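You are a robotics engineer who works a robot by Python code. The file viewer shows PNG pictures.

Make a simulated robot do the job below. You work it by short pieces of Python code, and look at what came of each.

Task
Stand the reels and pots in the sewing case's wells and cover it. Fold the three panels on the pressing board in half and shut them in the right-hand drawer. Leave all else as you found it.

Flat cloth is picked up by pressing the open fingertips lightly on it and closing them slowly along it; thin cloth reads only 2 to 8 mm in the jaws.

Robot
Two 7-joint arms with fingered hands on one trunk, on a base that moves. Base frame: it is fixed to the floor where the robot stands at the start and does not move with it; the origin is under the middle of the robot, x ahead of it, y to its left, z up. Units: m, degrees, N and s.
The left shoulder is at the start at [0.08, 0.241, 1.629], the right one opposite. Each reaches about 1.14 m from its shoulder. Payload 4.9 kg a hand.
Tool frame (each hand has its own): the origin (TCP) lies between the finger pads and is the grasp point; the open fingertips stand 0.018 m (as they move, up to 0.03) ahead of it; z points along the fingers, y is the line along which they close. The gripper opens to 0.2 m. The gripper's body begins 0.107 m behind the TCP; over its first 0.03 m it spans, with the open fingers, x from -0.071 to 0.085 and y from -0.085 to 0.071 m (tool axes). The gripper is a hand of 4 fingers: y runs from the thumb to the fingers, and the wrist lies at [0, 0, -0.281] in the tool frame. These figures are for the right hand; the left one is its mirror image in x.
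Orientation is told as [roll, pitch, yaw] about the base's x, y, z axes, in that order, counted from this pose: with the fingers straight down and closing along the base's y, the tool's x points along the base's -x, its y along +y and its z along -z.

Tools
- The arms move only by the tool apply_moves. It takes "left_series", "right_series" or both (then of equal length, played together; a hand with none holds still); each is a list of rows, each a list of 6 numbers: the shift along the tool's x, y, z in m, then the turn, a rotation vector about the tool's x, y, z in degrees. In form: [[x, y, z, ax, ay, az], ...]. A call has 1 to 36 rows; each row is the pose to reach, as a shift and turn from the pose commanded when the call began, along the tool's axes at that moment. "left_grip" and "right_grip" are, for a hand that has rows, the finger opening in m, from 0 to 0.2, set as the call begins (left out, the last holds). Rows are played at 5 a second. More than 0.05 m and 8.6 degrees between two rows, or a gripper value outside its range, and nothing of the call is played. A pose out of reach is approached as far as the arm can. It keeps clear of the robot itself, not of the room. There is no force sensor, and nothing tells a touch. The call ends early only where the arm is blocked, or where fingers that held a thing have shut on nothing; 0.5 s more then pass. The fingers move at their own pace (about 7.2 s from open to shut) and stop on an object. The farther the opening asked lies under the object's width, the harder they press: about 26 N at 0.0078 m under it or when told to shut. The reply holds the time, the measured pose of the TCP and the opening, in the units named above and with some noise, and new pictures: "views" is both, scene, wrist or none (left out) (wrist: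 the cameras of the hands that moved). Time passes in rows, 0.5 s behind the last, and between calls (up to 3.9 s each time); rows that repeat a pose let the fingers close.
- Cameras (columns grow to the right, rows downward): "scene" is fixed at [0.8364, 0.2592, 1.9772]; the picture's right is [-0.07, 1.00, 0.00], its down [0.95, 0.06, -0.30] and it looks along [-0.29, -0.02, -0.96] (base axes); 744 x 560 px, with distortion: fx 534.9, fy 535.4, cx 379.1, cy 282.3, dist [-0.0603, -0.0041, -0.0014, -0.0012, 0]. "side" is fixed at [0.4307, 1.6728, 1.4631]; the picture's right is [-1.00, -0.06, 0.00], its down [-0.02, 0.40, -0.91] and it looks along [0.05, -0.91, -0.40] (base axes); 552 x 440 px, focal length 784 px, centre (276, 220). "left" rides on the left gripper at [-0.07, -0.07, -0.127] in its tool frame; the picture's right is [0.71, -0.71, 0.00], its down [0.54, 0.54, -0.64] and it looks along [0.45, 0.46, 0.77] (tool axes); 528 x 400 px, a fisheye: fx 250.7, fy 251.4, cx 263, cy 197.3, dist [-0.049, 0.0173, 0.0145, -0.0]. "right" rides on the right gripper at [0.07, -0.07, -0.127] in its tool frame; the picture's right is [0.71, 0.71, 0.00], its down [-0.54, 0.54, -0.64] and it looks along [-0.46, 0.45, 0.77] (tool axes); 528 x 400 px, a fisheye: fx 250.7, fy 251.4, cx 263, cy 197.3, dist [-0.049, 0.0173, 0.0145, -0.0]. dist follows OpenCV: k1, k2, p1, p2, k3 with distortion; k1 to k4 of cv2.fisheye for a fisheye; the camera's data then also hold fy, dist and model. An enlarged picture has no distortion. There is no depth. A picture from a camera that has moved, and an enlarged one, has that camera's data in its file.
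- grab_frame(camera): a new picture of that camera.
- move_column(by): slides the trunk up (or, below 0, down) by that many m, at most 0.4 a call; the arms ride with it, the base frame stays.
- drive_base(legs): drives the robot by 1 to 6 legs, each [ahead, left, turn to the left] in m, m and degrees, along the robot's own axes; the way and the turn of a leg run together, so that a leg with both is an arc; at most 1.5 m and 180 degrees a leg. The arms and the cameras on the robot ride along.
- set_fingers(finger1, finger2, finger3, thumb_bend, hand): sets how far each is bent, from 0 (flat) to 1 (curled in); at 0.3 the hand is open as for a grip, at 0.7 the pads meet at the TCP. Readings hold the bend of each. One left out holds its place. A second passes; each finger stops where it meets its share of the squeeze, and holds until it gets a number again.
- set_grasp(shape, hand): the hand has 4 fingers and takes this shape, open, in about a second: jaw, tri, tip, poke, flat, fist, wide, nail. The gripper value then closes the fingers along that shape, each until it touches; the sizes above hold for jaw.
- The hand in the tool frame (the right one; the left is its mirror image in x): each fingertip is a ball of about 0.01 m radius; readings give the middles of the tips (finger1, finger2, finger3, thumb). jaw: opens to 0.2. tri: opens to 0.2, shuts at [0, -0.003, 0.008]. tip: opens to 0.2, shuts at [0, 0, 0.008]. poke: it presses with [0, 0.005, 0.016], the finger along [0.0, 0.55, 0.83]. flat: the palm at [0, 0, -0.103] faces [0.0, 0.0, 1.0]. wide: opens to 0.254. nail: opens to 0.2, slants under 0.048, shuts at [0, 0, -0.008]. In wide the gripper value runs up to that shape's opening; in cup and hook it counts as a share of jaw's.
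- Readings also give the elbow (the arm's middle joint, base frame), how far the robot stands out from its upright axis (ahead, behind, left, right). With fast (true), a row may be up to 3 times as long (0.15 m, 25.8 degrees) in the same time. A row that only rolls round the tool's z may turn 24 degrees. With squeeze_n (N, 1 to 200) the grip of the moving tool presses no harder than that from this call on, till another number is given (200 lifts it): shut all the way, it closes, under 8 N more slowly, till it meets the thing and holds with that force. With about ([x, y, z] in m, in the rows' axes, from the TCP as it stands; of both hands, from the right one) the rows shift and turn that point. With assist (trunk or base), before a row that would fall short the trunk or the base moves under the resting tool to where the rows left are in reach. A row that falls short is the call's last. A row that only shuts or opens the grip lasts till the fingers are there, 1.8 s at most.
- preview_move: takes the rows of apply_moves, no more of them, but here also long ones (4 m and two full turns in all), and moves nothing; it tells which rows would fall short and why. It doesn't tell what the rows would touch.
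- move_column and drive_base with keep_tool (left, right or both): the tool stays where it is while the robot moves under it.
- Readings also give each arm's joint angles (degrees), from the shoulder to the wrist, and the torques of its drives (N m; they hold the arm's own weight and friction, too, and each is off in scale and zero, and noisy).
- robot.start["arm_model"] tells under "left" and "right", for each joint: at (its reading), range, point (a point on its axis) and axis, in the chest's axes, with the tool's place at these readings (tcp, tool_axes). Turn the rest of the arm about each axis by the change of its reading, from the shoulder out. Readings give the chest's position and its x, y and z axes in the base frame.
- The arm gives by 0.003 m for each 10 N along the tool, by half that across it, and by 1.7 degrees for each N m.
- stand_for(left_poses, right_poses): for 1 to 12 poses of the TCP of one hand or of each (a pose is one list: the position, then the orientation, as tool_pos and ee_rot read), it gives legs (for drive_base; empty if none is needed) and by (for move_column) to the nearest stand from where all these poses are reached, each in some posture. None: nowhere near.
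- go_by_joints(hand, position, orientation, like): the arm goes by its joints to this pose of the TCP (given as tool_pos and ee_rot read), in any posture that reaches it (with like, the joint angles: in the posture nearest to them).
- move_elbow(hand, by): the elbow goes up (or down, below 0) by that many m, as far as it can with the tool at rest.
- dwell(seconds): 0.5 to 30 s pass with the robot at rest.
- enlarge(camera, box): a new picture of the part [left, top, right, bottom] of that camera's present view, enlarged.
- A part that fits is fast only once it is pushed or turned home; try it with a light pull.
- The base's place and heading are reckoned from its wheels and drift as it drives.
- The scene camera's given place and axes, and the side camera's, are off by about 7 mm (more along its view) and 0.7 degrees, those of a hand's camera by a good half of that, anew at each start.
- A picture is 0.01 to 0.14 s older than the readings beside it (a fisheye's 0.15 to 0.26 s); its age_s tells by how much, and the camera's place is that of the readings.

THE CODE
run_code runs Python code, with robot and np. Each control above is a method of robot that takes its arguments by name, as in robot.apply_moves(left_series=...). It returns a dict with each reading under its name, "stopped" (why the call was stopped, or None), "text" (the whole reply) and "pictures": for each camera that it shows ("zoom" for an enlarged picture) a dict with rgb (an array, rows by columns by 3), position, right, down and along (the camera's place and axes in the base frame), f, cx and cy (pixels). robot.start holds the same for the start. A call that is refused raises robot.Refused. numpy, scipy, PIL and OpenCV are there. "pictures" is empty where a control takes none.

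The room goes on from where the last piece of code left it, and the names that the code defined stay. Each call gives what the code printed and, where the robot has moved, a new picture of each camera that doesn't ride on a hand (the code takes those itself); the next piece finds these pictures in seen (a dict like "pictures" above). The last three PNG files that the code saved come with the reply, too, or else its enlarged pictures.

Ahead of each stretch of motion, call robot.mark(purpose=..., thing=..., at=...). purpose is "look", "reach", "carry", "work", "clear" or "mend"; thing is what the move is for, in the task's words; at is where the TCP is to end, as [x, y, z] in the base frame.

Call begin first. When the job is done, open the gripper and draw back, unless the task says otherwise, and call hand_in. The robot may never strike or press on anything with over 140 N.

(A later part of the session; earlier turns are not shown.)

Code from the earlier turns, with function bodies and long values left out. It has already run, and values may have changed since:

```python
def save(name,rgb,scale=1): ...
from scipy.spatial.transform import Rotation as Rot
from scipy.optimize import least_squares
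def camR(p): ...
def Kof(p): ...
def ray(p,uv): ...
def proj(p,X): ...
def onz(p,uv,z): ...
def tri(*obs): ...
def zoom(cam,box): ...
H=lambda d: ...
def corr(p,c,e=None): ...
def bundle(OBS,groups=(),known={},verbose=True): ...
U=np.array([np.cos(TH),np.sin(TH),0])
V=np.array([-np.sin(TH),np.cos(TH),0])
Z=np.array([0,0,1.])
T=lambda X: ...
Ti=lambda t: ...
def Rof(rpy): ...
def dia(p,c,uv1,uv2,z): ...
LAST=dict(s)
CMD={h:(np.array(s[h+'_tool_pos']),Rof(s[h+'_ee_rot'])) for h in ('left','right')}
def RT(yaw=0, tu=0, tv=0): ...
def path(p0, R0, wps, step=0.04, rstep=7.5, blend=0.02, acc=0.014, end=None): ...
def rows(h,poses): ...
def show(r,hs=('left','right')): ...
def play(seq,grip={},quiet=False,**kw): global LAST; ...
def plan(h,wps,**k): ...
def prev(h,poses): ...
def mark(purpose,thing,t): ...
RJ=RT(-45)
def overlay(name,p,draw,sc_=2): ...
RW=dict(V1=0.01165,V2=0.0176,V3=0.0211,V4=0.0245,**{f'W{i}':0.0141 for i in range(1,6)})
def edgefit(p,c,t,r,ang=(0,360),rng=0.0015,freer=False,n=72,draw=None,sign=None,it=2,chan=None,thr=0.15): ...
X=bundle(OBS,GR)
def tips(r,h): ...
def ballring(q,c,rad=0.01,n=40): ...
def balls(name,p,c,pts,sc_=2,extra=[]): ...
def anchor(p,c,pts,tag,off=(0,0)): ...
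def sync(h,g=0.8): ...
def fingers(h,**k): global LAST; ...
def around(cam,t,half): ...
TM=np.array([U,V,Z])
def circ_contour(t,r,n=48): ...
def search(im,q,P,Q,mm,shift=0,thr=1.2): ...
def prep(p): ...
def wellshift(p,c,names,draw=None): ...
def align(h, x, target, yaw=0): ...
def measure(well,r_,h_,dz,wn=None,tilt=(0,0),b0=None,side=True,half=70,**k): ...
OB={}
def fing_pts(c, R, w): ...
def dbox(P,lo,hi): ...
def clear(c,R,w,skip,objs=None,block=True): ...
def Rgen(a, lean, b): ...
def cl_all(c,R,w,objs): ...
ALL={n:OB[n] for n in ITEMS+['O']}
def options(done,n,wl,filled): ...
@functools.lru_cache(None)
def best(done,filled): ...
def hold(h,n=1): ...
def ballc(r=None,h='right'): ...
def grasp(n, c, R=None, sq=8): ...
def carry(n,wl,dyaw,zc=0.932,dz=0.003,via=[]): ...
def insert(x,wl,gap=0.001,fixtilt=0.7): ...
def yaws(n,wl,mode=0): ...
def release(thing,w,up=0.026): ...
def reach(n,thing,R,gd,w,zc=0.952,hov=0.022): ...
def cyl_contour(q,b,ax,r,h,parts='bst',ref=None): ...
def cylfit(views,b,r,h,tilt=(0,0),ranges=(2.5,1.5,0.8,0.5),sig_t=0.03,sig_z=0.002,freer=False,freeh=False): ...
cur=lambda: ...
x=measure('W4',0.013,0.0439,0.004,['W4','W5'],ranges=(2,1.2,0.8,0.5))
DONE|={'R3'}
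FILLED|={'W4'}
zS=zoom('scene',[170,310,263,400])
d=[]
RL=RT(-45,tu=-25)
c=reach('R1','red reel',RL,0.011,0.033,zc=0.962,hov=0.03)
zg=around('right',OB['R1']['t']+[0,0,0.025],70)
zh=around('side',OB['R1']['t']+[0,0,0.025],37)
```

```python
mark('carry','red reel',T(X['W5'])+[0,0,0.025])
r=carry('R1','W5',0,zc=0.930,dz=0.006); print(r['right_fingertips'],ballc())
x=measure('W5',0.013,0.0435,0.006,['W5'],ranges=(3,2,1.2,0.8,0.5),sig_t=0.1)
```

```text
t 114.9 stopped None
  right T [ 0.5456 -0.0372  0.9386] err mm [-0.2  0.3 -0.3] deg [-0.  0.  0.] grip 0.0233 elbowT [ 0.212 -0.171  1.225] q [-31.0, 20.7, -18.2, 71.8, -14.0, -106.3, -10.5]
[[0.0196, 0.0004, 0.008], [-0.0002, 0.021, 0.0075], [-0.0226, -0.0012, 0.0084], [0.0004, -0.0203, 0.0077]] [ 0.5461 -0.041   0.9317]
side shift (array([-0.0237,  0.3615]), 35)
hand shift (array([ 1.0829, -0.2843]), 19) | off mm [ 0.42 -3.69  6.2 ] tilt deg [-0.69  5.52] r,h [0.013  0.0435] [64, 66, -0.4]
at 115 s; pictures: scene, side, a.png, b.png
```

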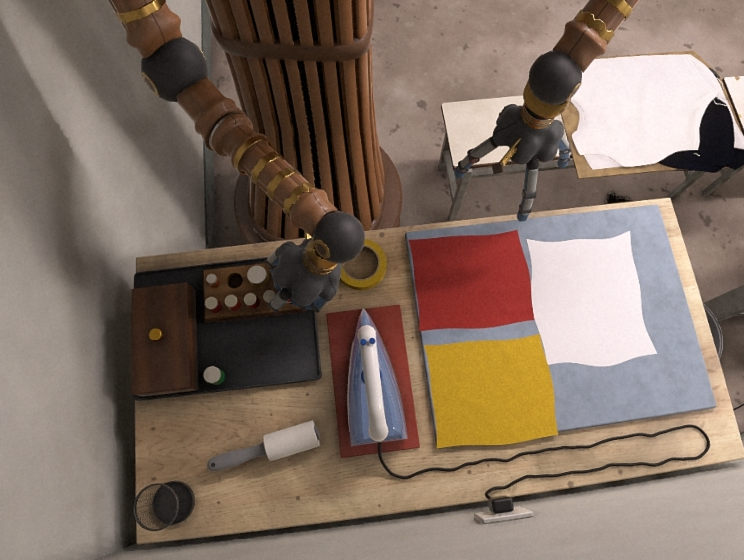

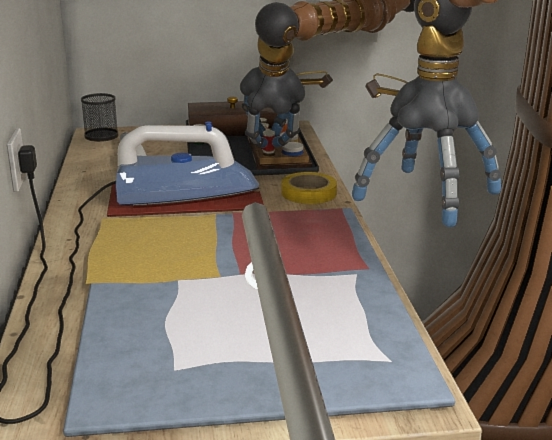

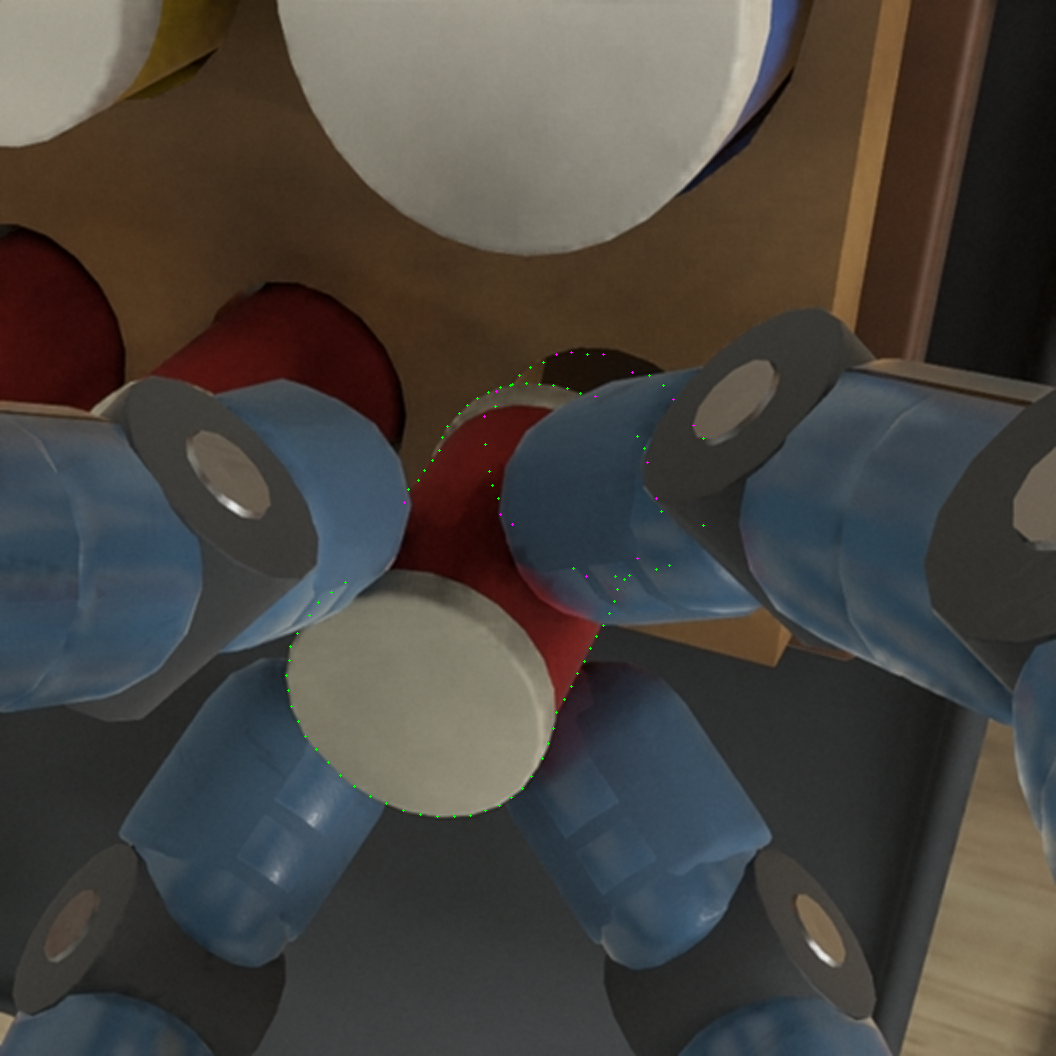

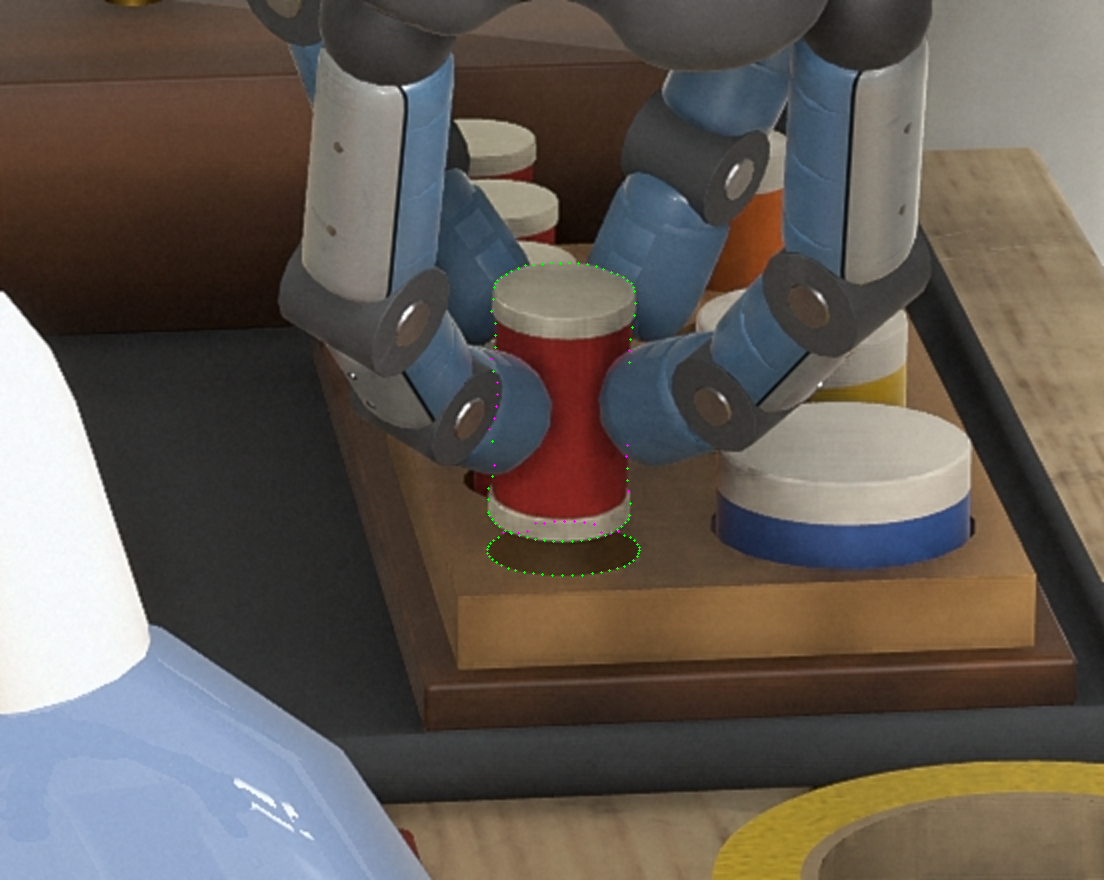

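```python
tp,Rn=align('right',x,T(X['W5'])+[0,0,0.002])
r=play({'right':plan('right',[(tp,Rn)],step=0.01,rstep=2.5,acc=0.004)})
x=measure('W5',0.013,0.0435,0.002,['W5','W4'],ranges=(1.5,1.0,0.7,0.5),sig_t=0.05)
```

```text
t 116.1 stopped None
  right T [ 0.5457 -0.0372  0.9355] err mm [-0.1  0.4  0.3] deg [-0.2 -0.3  0.1] grip 0.0234 elbowT [ 0.203 -0.181  1.219] q [-29.5, 18.9, -16.7, 75.2, -11.0, -104.5, -12.6]
side shift (array([-0.0254,  0.285 ]), 49)
hand shift (array([0.3771, 0.2592]), 34) | off mm [0.39 0.61 2.72] tilt deg [-0.62  0.1 ] r,h [0.013  0.0435] [60, 62, -3.5]
at 116 s; pictures: scene, side, a.png, b.png
```

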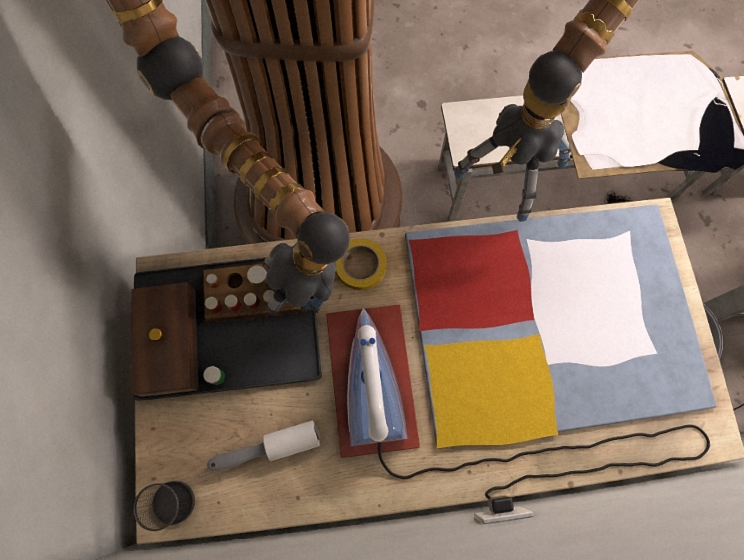

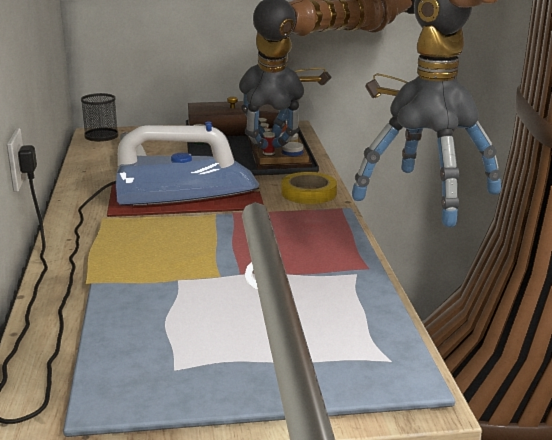

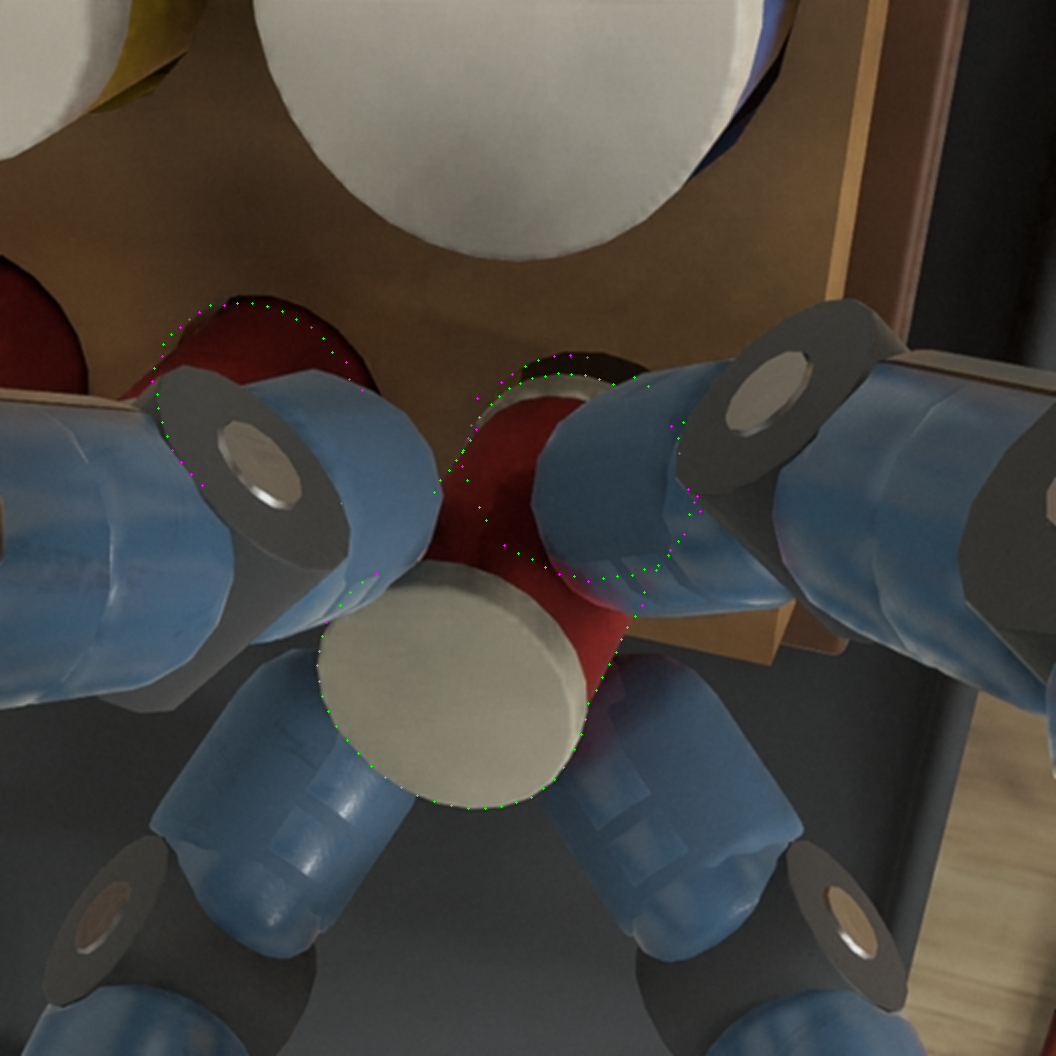

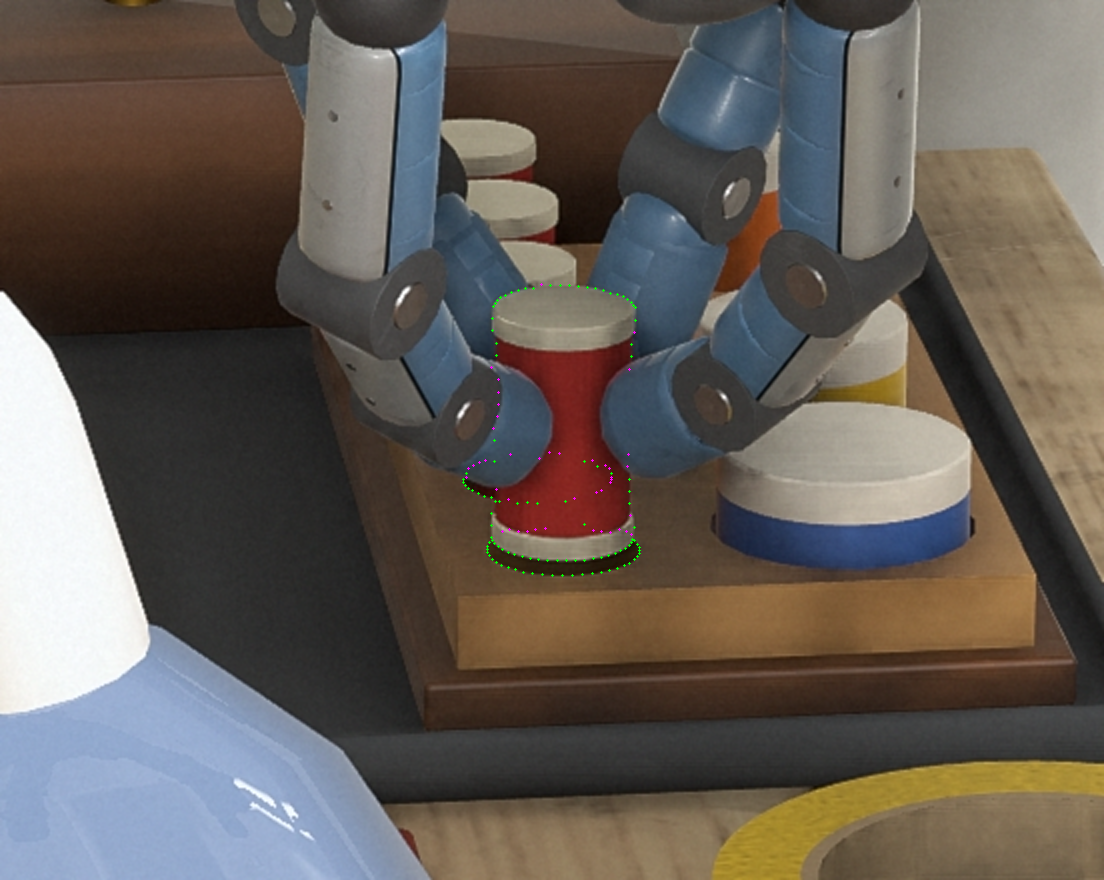

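```python
def manual_shift(p,c,rims,pts={}):
    q=corr(p,c)
    def f(sh):
        r=[]
        for n,L in rims.items():
            t=T(X[n])
            for uv in L: r.append((np.linalg.norm(T(onz(q,np.array(uv)/2-sh,t[2]))[:2]-t[:2])-RW[n])*1000)
        for n,uv in pts.items(): r+=list((T(onz(q,np.array(uv)/2-sh,X[n][2]))-T(X[n]))[:2]*1000)
        return np.array(r)
    so=least_squares(f,[0,0.]); print('shift px',so.x,'res',so.fun.round(2)); return so.x
c_=T(X['W5'])+[0,0,0.02]; za_=around('right',c_,70); zb_=around('side',c_,37)
sh=manual_shift(za_,'right',{'W5':[(521,369),(548,356),(580,351),(615,356),(648,371)],'W4':[(255,294),(300,303),(345,335),(380,395)]},{'Bfl':(773,665)})
d1=[];d2=[]; s2=wellshift(zb_,'side',['W5'],d2)
x,k=cylfit([(za_,'right',sh,d1),(zb_,'side',s2[0],d2)],x[:3],0.013,0.0435,ranges=(1.5,1,.7,.5),sig_t=0.05); print((x[:3]-T(X['W5']))*1000,np.degrees(x[3:5]),k)
q=corr(za_,'right'); d1+=[(proj(q,circ_contour(T(X[n]),RW[n])[0]@TM)+sh,[0]*48) for n in ('W4','W5')]
overlay('a.png',za_,d1)
```

```text
shift px [ 9.2636 -3.2432] res [-0.25 -0.23 -0.19 -0.23 -0.35 -0.04  0.28  0.28  0.1  -0.45 -0.55]
[-0.0034 -1.4454  2.1524] [-0.3016  0.5424] [61, 62, 5.3]
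at 116 s; pictures: a.png
```

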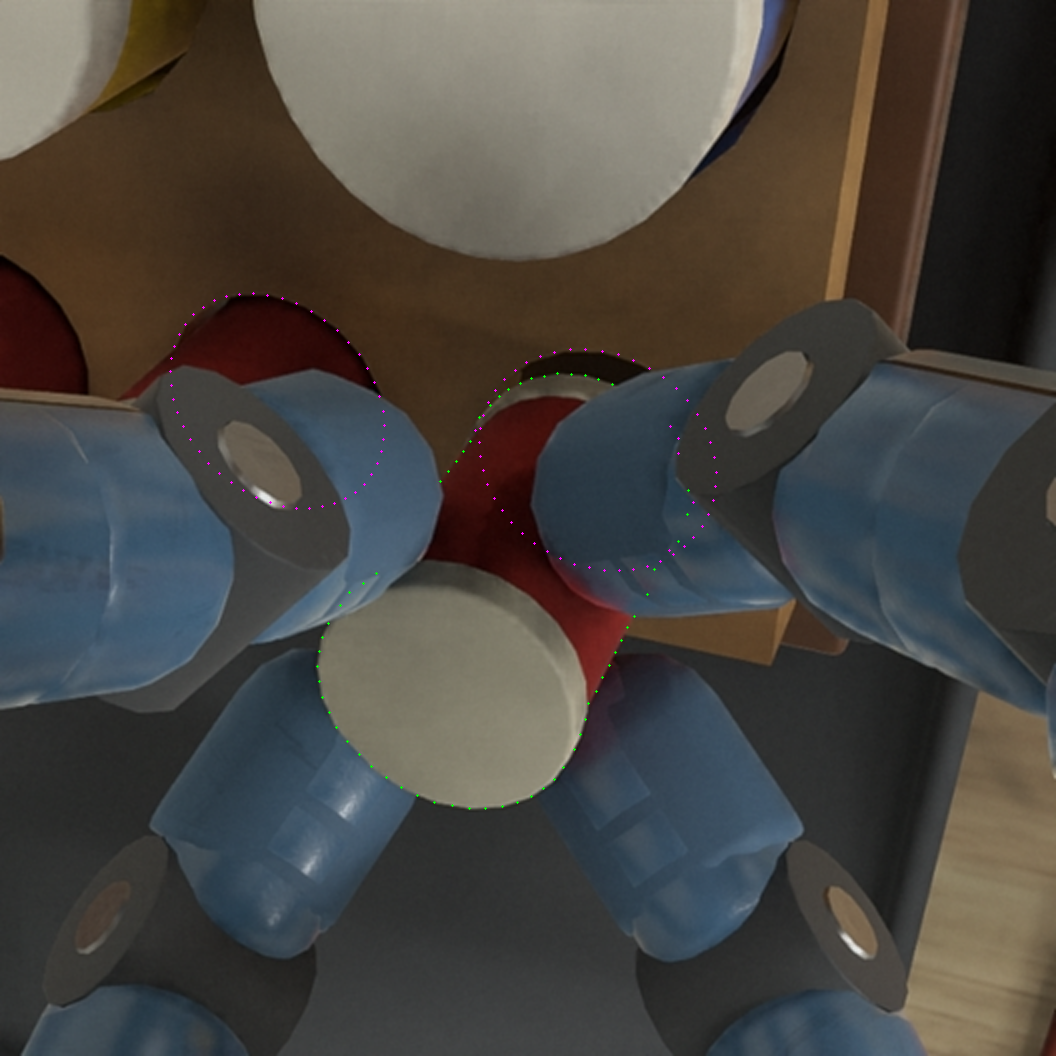

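```python
x[1]+=0.0002
insert(x,'W5',gap=0.0015)
print([T(a) for a in tips(LAST,'right')])
save('a.png',around('side',T(X['W5'])+[0,0,0.02],37)['rgb'],1.5)
DONE|={'R1'}; FILLED|={'W5'}
o=OB['G']; o['h']=0.038
for l in (20,25,28): print('G',l,[(y,)+clear(o['t']+[0,0,o['h']-0.012],Rgen(y,l,45),2*o['r']+0.007,'G',cur()) for y in (78,84,87,90,96)])
for l in (0,10,20,25): print('V2',l,[(y,)+clear(ALL['V2']['t']+[0,0,o['h']-0.012+0.005],Rgen(y,l,45),2*o['r']+0.005,'G',cur(),block=False) for y in (90,135,168,174,180,186,192)])
```

```text
t 117.7 stopped None
  right T [ 0.5462 -0.0365  0.92  ] err mm [ 0.3  0.1 -0.1] deg [-0.1  0.   0. ] grip 0.0239 elbowT [ 0.206 -0.18   1.22 ] q [-29.6, 19.3, -16.5, 72.6, -10.1, -102.4, -12.3]
7 [[0.0196, 0.0004, 0.008], [0.001, 0.0225, 0.0075], [-0.0202, -0.0003, 0.0074], [0.0004, -0.0203, 0.0077]]
[array([ 0.5325, -0.0258,  0.908 ]), array([ 0.5612, -0.0233,  0.9072]), array([ 0.5603, -0.0526,  0.9176]), array([ 0.5316, -0.0524,  0.9176])]
G 20 [(78, np.float64(-5.9), 'cover'), (84, np.float64(-1.5), 'cover'), (87, np.float64(0.7), 'cover'), (90, np.float64(-0.9), 'cover'), (96, np.float64(-4.0), 'cover')]
G 25 [(78, np.float64(-2.6), 'cover'), (84, np.float64(1.2), 'cover'), (87, np.float64(3.3), 'cover'), (90, np.float64(2.2), 'cover'), (96, np.float64(-0.7), 'cover')]
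G 28 [(78, np.float64(-0.5), 'cover'), (84, np.float64(3.1), 'cover'), (87, np.float64(5.0), 'cover'), (90, np.float64(4.2), 'cover'), (96, np.float64(1.4), 'cover')]
V2 0 [(90, np.float64(-5.7), 'W3'), (135, np.float64(-11.0), 'W2'), (168, np.float64(-6.7), 'W3'), (174, np.float64(-6.5), 'W3'), (180, np.float64(-5.7), 'W3'), (186, np.float64(-4.0), 'W1'), (192, np.float64(-3.2), 'W1')]
V2 10 [(90, np.float64(-8.0), 'W3'), (135, np.float64(-10.7), 'V3'), (168, np.float64(-2.1), 'V3'), (174, np.float64(-0.3), 'W3'), (180, np.float64(1.2), 'W3'), (186, np.float64(1.4), 'W1'), (192, np.float64(-0.2), 'V3')]
V2 20 [(90, np.float64(-8.3), 'W3'), (135, np.float64(-11.5), 'V3'), (168, np.float64(-3.7), 'V3'), (174, np.float64(1.5), 'V3'), (180, np.float64(6.1), 'V3'), (186, np.float64(3.5), 'V3'), (192, np.float64(1.0), 'V3')]
V2 25 [(90, np.float64(-8.4), 'W3'), (135, np.float64(-11.5), 'V3'), (168, np.float64(-3.4), 'V3'), (174, np.float64(1.7), 'V3'), (180, np.float64(5.8), 'V3'), (186, np.float64(4.0), 'V3'), (192, np.float64(1.9), 'V3')]
at 118 s; pictures: scene, side, a.png
```

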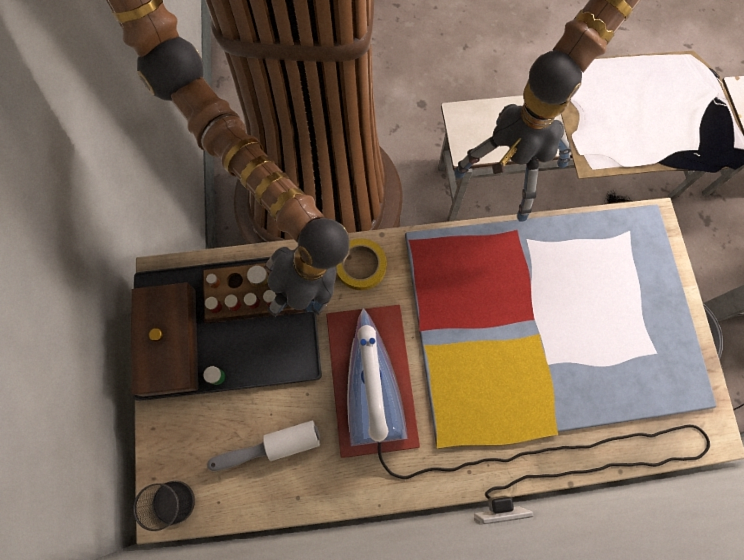

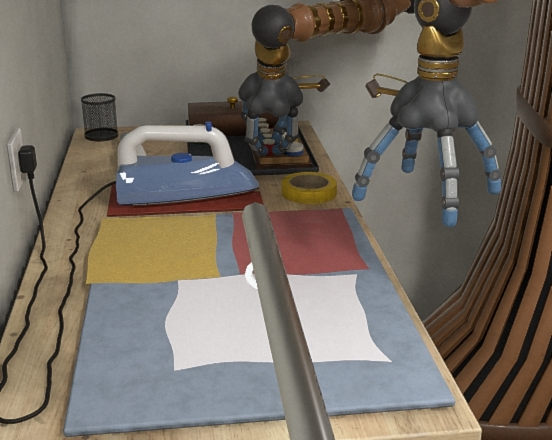

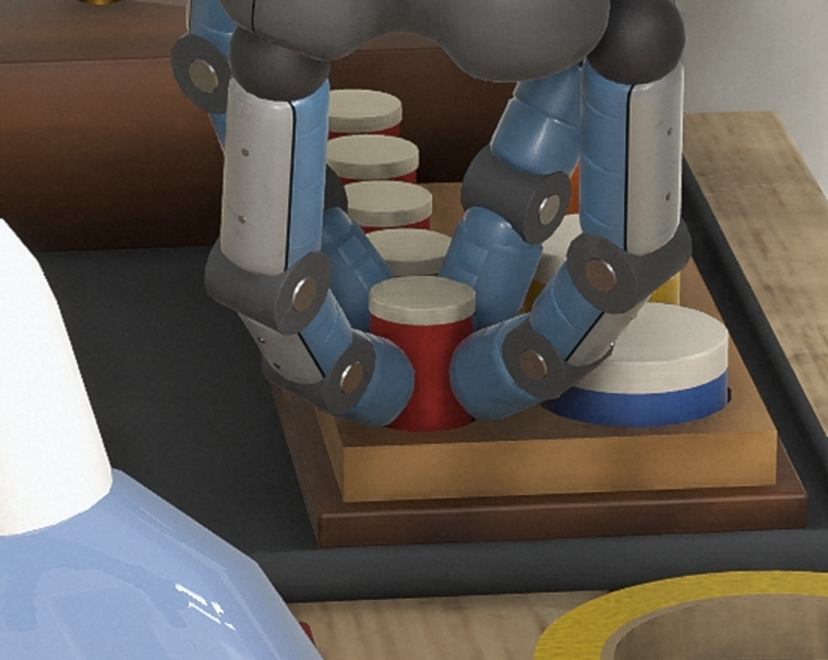

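```python
release('red reel',0.033,up=0.032)
d_=np.cos(np.radians(87))*U+np.sin(np.radians(87))*V
RG=Rot.from_rotvec(np.radians(26)*np.cross(Z,d_)).as_matrix()@RT(-138)
print(prev('right',plan('right',[((0.69,-0.205,0.94),RG),((0.69,-0.205,0.905),RG)]))[:200])
c=reach('G','green pot',RG,0.012,0.041,zc=0.965,hov=0.032)
```

```text
every row is in reach
right fingertips at the last pose, as now bent (base frame): [[0.732, -0.06, 0.889], [0.737, -0.092, 0.906], [0.7, -0.097, 0.906], [0.696, -0.064, 0.89]]
t 124.2 stopped None
  right T [ 0.6913 -0.2059  0.9357] err mm [ 0.6 -0.2  0.2] deg [ 0.1  0.  -0. ] grip 0.0412 elbowT [ 0.299 -0.185  1.273] q [-24.6, 32.2, -0.1, 52.1, -24.6, -92.0, 63.0]
G seen off mm [1.19 0.98 0.  ] [59, 0.0] tips mid [0.1 0.4 8. ]
at 124 s; pictures: scene, side, c.png
```

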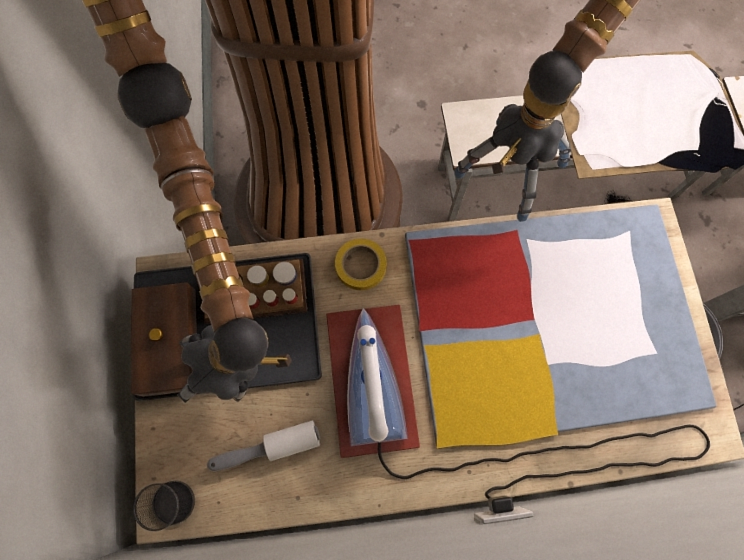

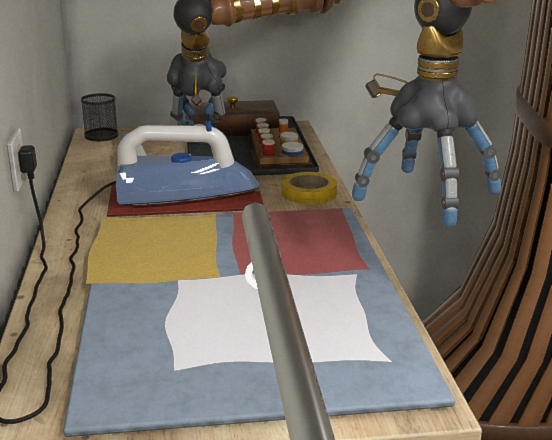

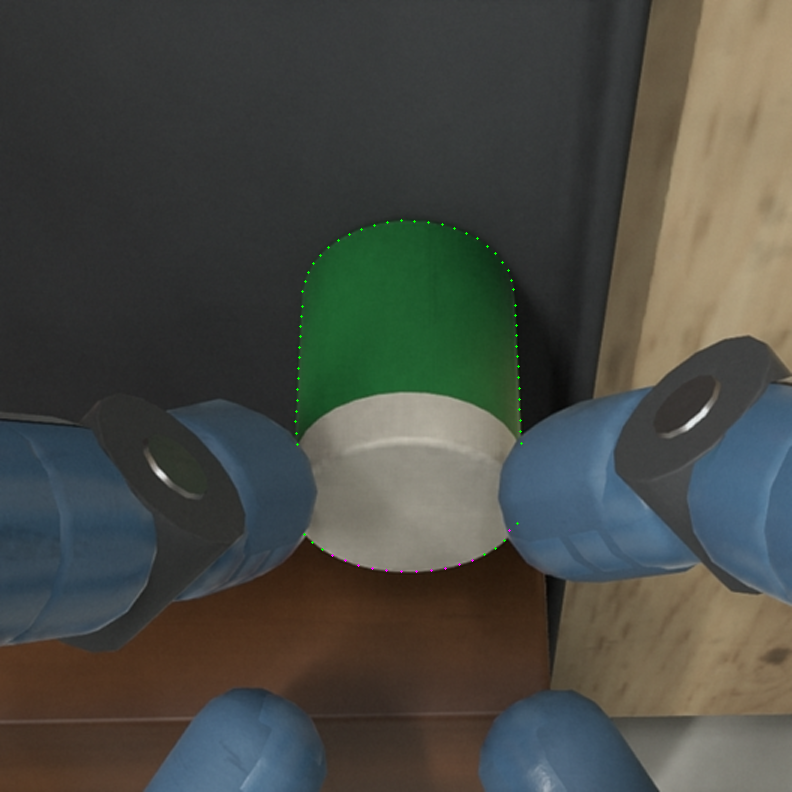

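```python
c[0]-=0.0004
grasp('G',c)
assert LAST['right_grip_width']>0.025
mark('carry','green pot',T(X['V2'])+[0,0,0.025])
r=carry('G','V2',93,zc=0.934,dz=0.007); print(r['right_fingertips'],ballc())
x=measure('V2',0.0165,0.038,0.007,['V2'],ranges=(3,2,1.2,0.8,0.5),sig_t=0.1)
zs6=around('scene',T(X['V2'])+[0,0,0.02],47); save('c.png',zs6['rgb'],1.5)
```

```text
t 126.9 stopped None
  right T [ 0.6917 -0.2045  0.9028] err mm [ 0.3  0.2 -0.7] deg [ 0.1  0.  -0. ] grip 0.033 elbowT [ 0.311 -0.182  1.282] q [-24.7, 34.1, -0.1, 44.2, -24.6, -86.6, 65.5]
[[0.0253, 0.0, 0.007], [0.0004, 0.0247, 0.0072], [-0.0243, -0.0009, 0.0066], [0.0001, -0.0254, 0.0073]] centre [ 0.6916 -0.2071  0.8962]
t 131.8 stopped None
  right T [ 0.4907 -0.1578  0.9327] err mm [-0.5 -0.1 -0.2] deg [-0. -0. -0.] grip 0.0326 elbowT [-0.037 -0.263  1.186] q [-21.6, -14.5, -3.5, 110.1, -7.4, -70.4, -29.9]
[[0.0244, 0.0001, 0.0067], [0.0019, 0.0257, 0.0076], [-0.0244, 0.0004, 0.0087], [0.0001, -0.0254, 0.0073]] [ 0.4938 -0.1573  0.9258]
side shift (array([-0.1562,  0.2278]), 21)
hand shift (array([ 0.398 , -0.7701]), 30) | off mm [0.15 0.06 8.11] tilt deg [-1.73 -0.5 ] r,h [0.0165 0.038 ] [62, 41, 1.7]
at 132 s; pictures: scene, side, a.png, b.png, c.png
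```

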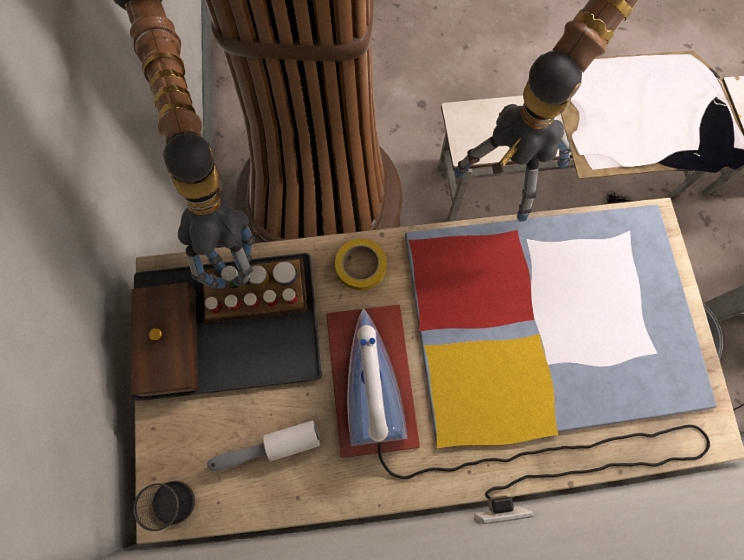

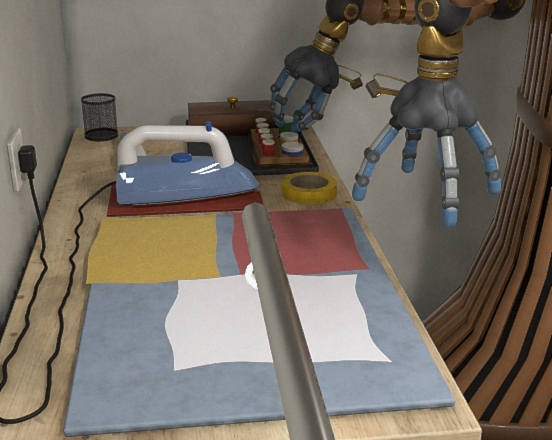

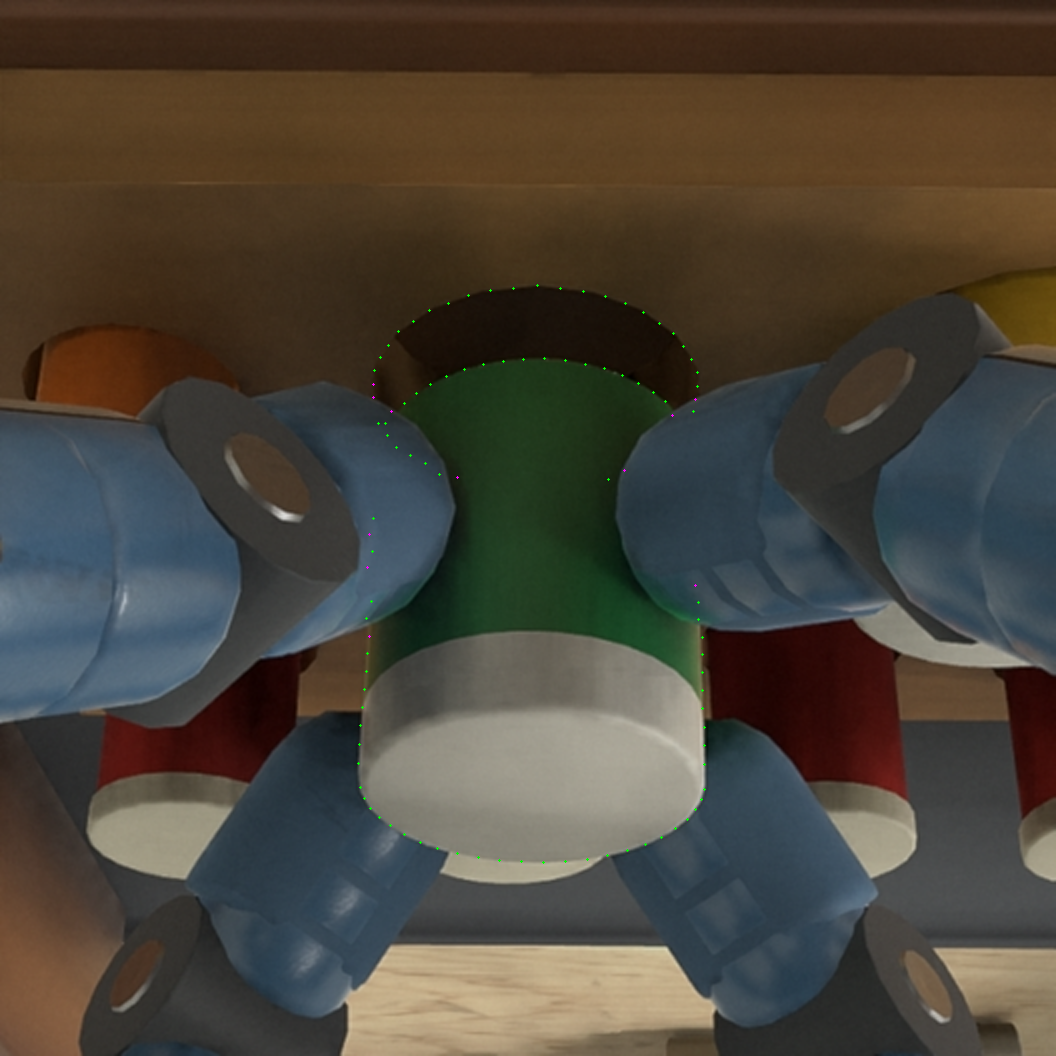

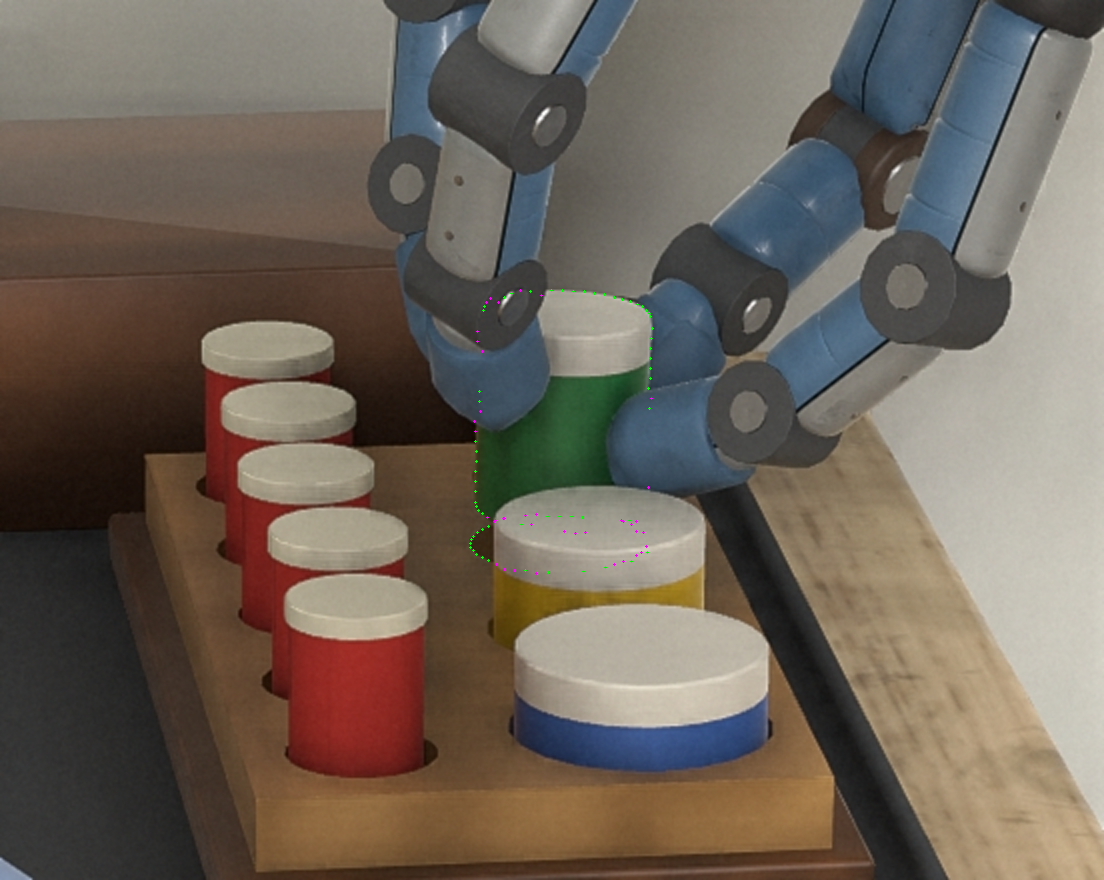

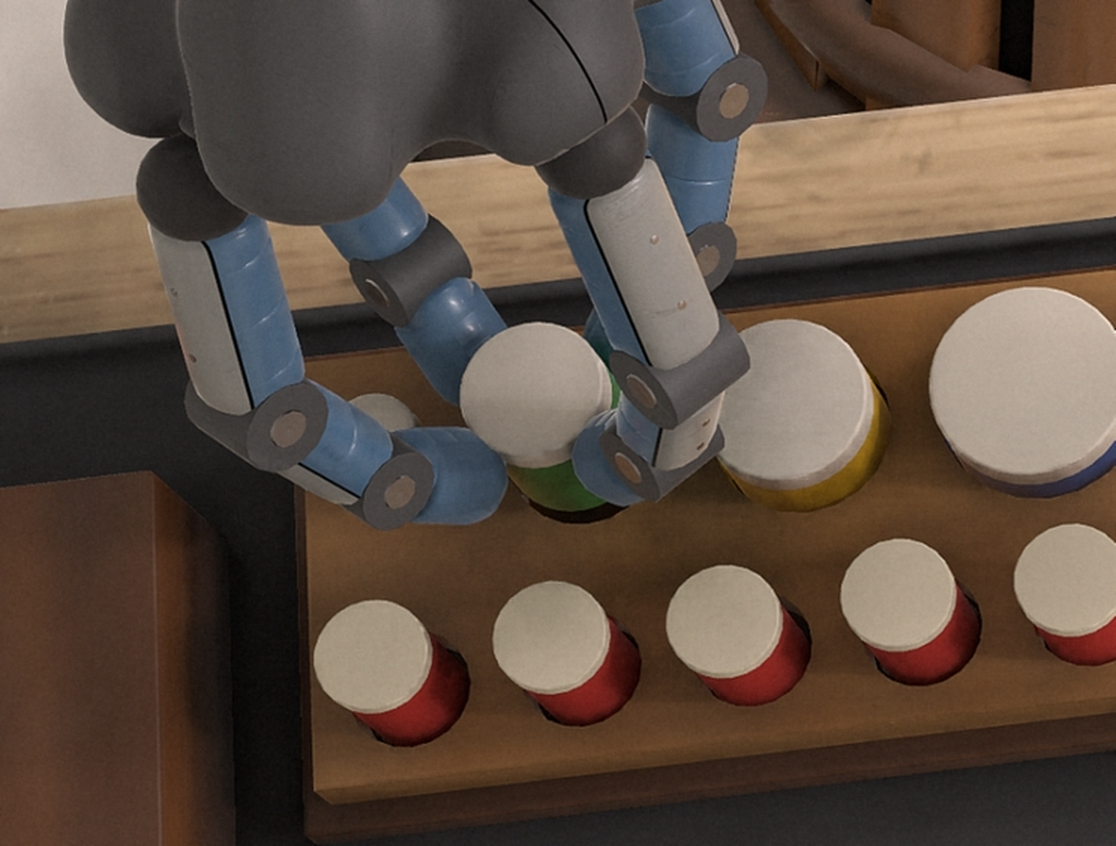

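```python
insert(x,'V2',gap=0.008,fixtilt=0.9)
print([T(a) for a in tips(LAST,'right')])
save('a.png',around('right',T(X['V2'])+[0,0,0.02],70)['rgb'],1.2)
```

```text
t 133.4 stopped None
  right T [ 0.491  -0.1571  0.9188] err mm [-0.9  0.5  0.4] deg [ 0.  -0.1 -0. ] grip 0.0325 elbowT [-0.029 -0.261  1.185] q [-21.6, -13.5, -3.6, 107.8, -7.4, -70.6, -29.7]
7 [[0.0247, 0.0002, 0.0082], [-0.0005, 0.0251, 0.0065], [-0.0244, 0.0004, 0.0087], [0.0001, -0.0254, 0.0073]]
[array([ 0.4787, -0.1396,  0.904 ]), array([ 0.5102, -0.1397,  0.9203]), array([ 0.5106, -0.174 ,  0.9183]), array([ 0.4777, -0.175 ,  0.9048])]
at 133 s; pictures: scene, side, a.png
```

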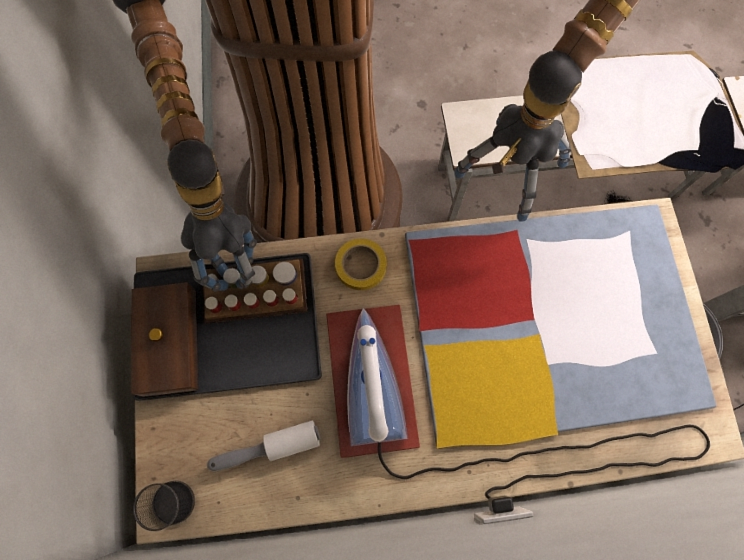

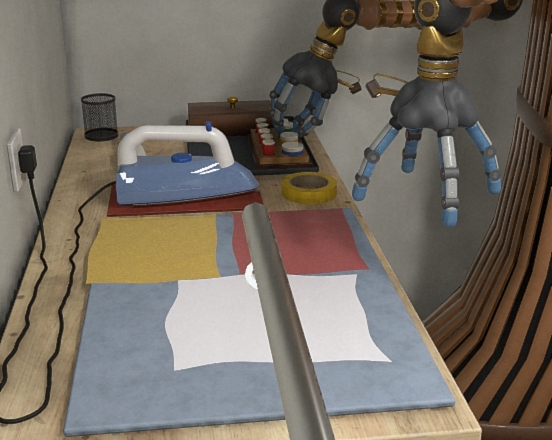

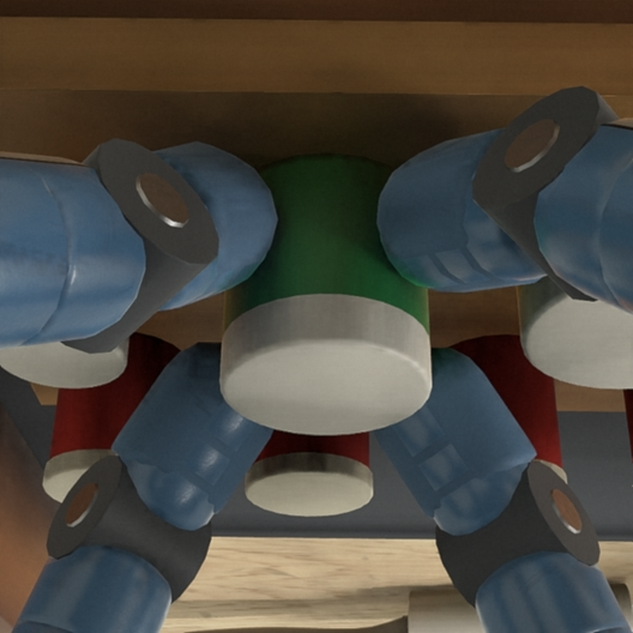

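```python
release('green pot',0.039,up=0.034)
tK=np.array([0.6044,-0.3072,0.9345+0.008]); mark('reach','sewing case cover',tK); sync('right',0.5)
p0=T(CMD['right'][0])
r=play({'right':plan('right',[(p0+[0.005,0,0.022],None),(tK+[0,0,0.04],RJ),(tK+[0,0,0.028],RJ)],step=0.025,acc=0.008,end=0.005)},{'right':0.034})
zK=around('right',tK,80); save('a.png',zK['rgb'],2)
zS7=zoom('scene',[195,245,319,338]); save('b.png',zS7['rgb'],1.5)
zD7=zoom('side',[180,75,320,180]); save('c.png',zD7['rgb'],2)
```

```text
t 139.0 stopped None
  right T [ 0.6036 -0.307   0.9703] err mm [-0.8  0.2 -0.2] deg [0.1 0.  0.1] grip 0.0335 elbowT [ 0.191 -0.258  1.208] q [-9.9, 15.2, 6.6, 86.7, -1.6, -101.7, -52.4]
at 139 s; pictures: scene, side, a.png, b.png, c.png
```

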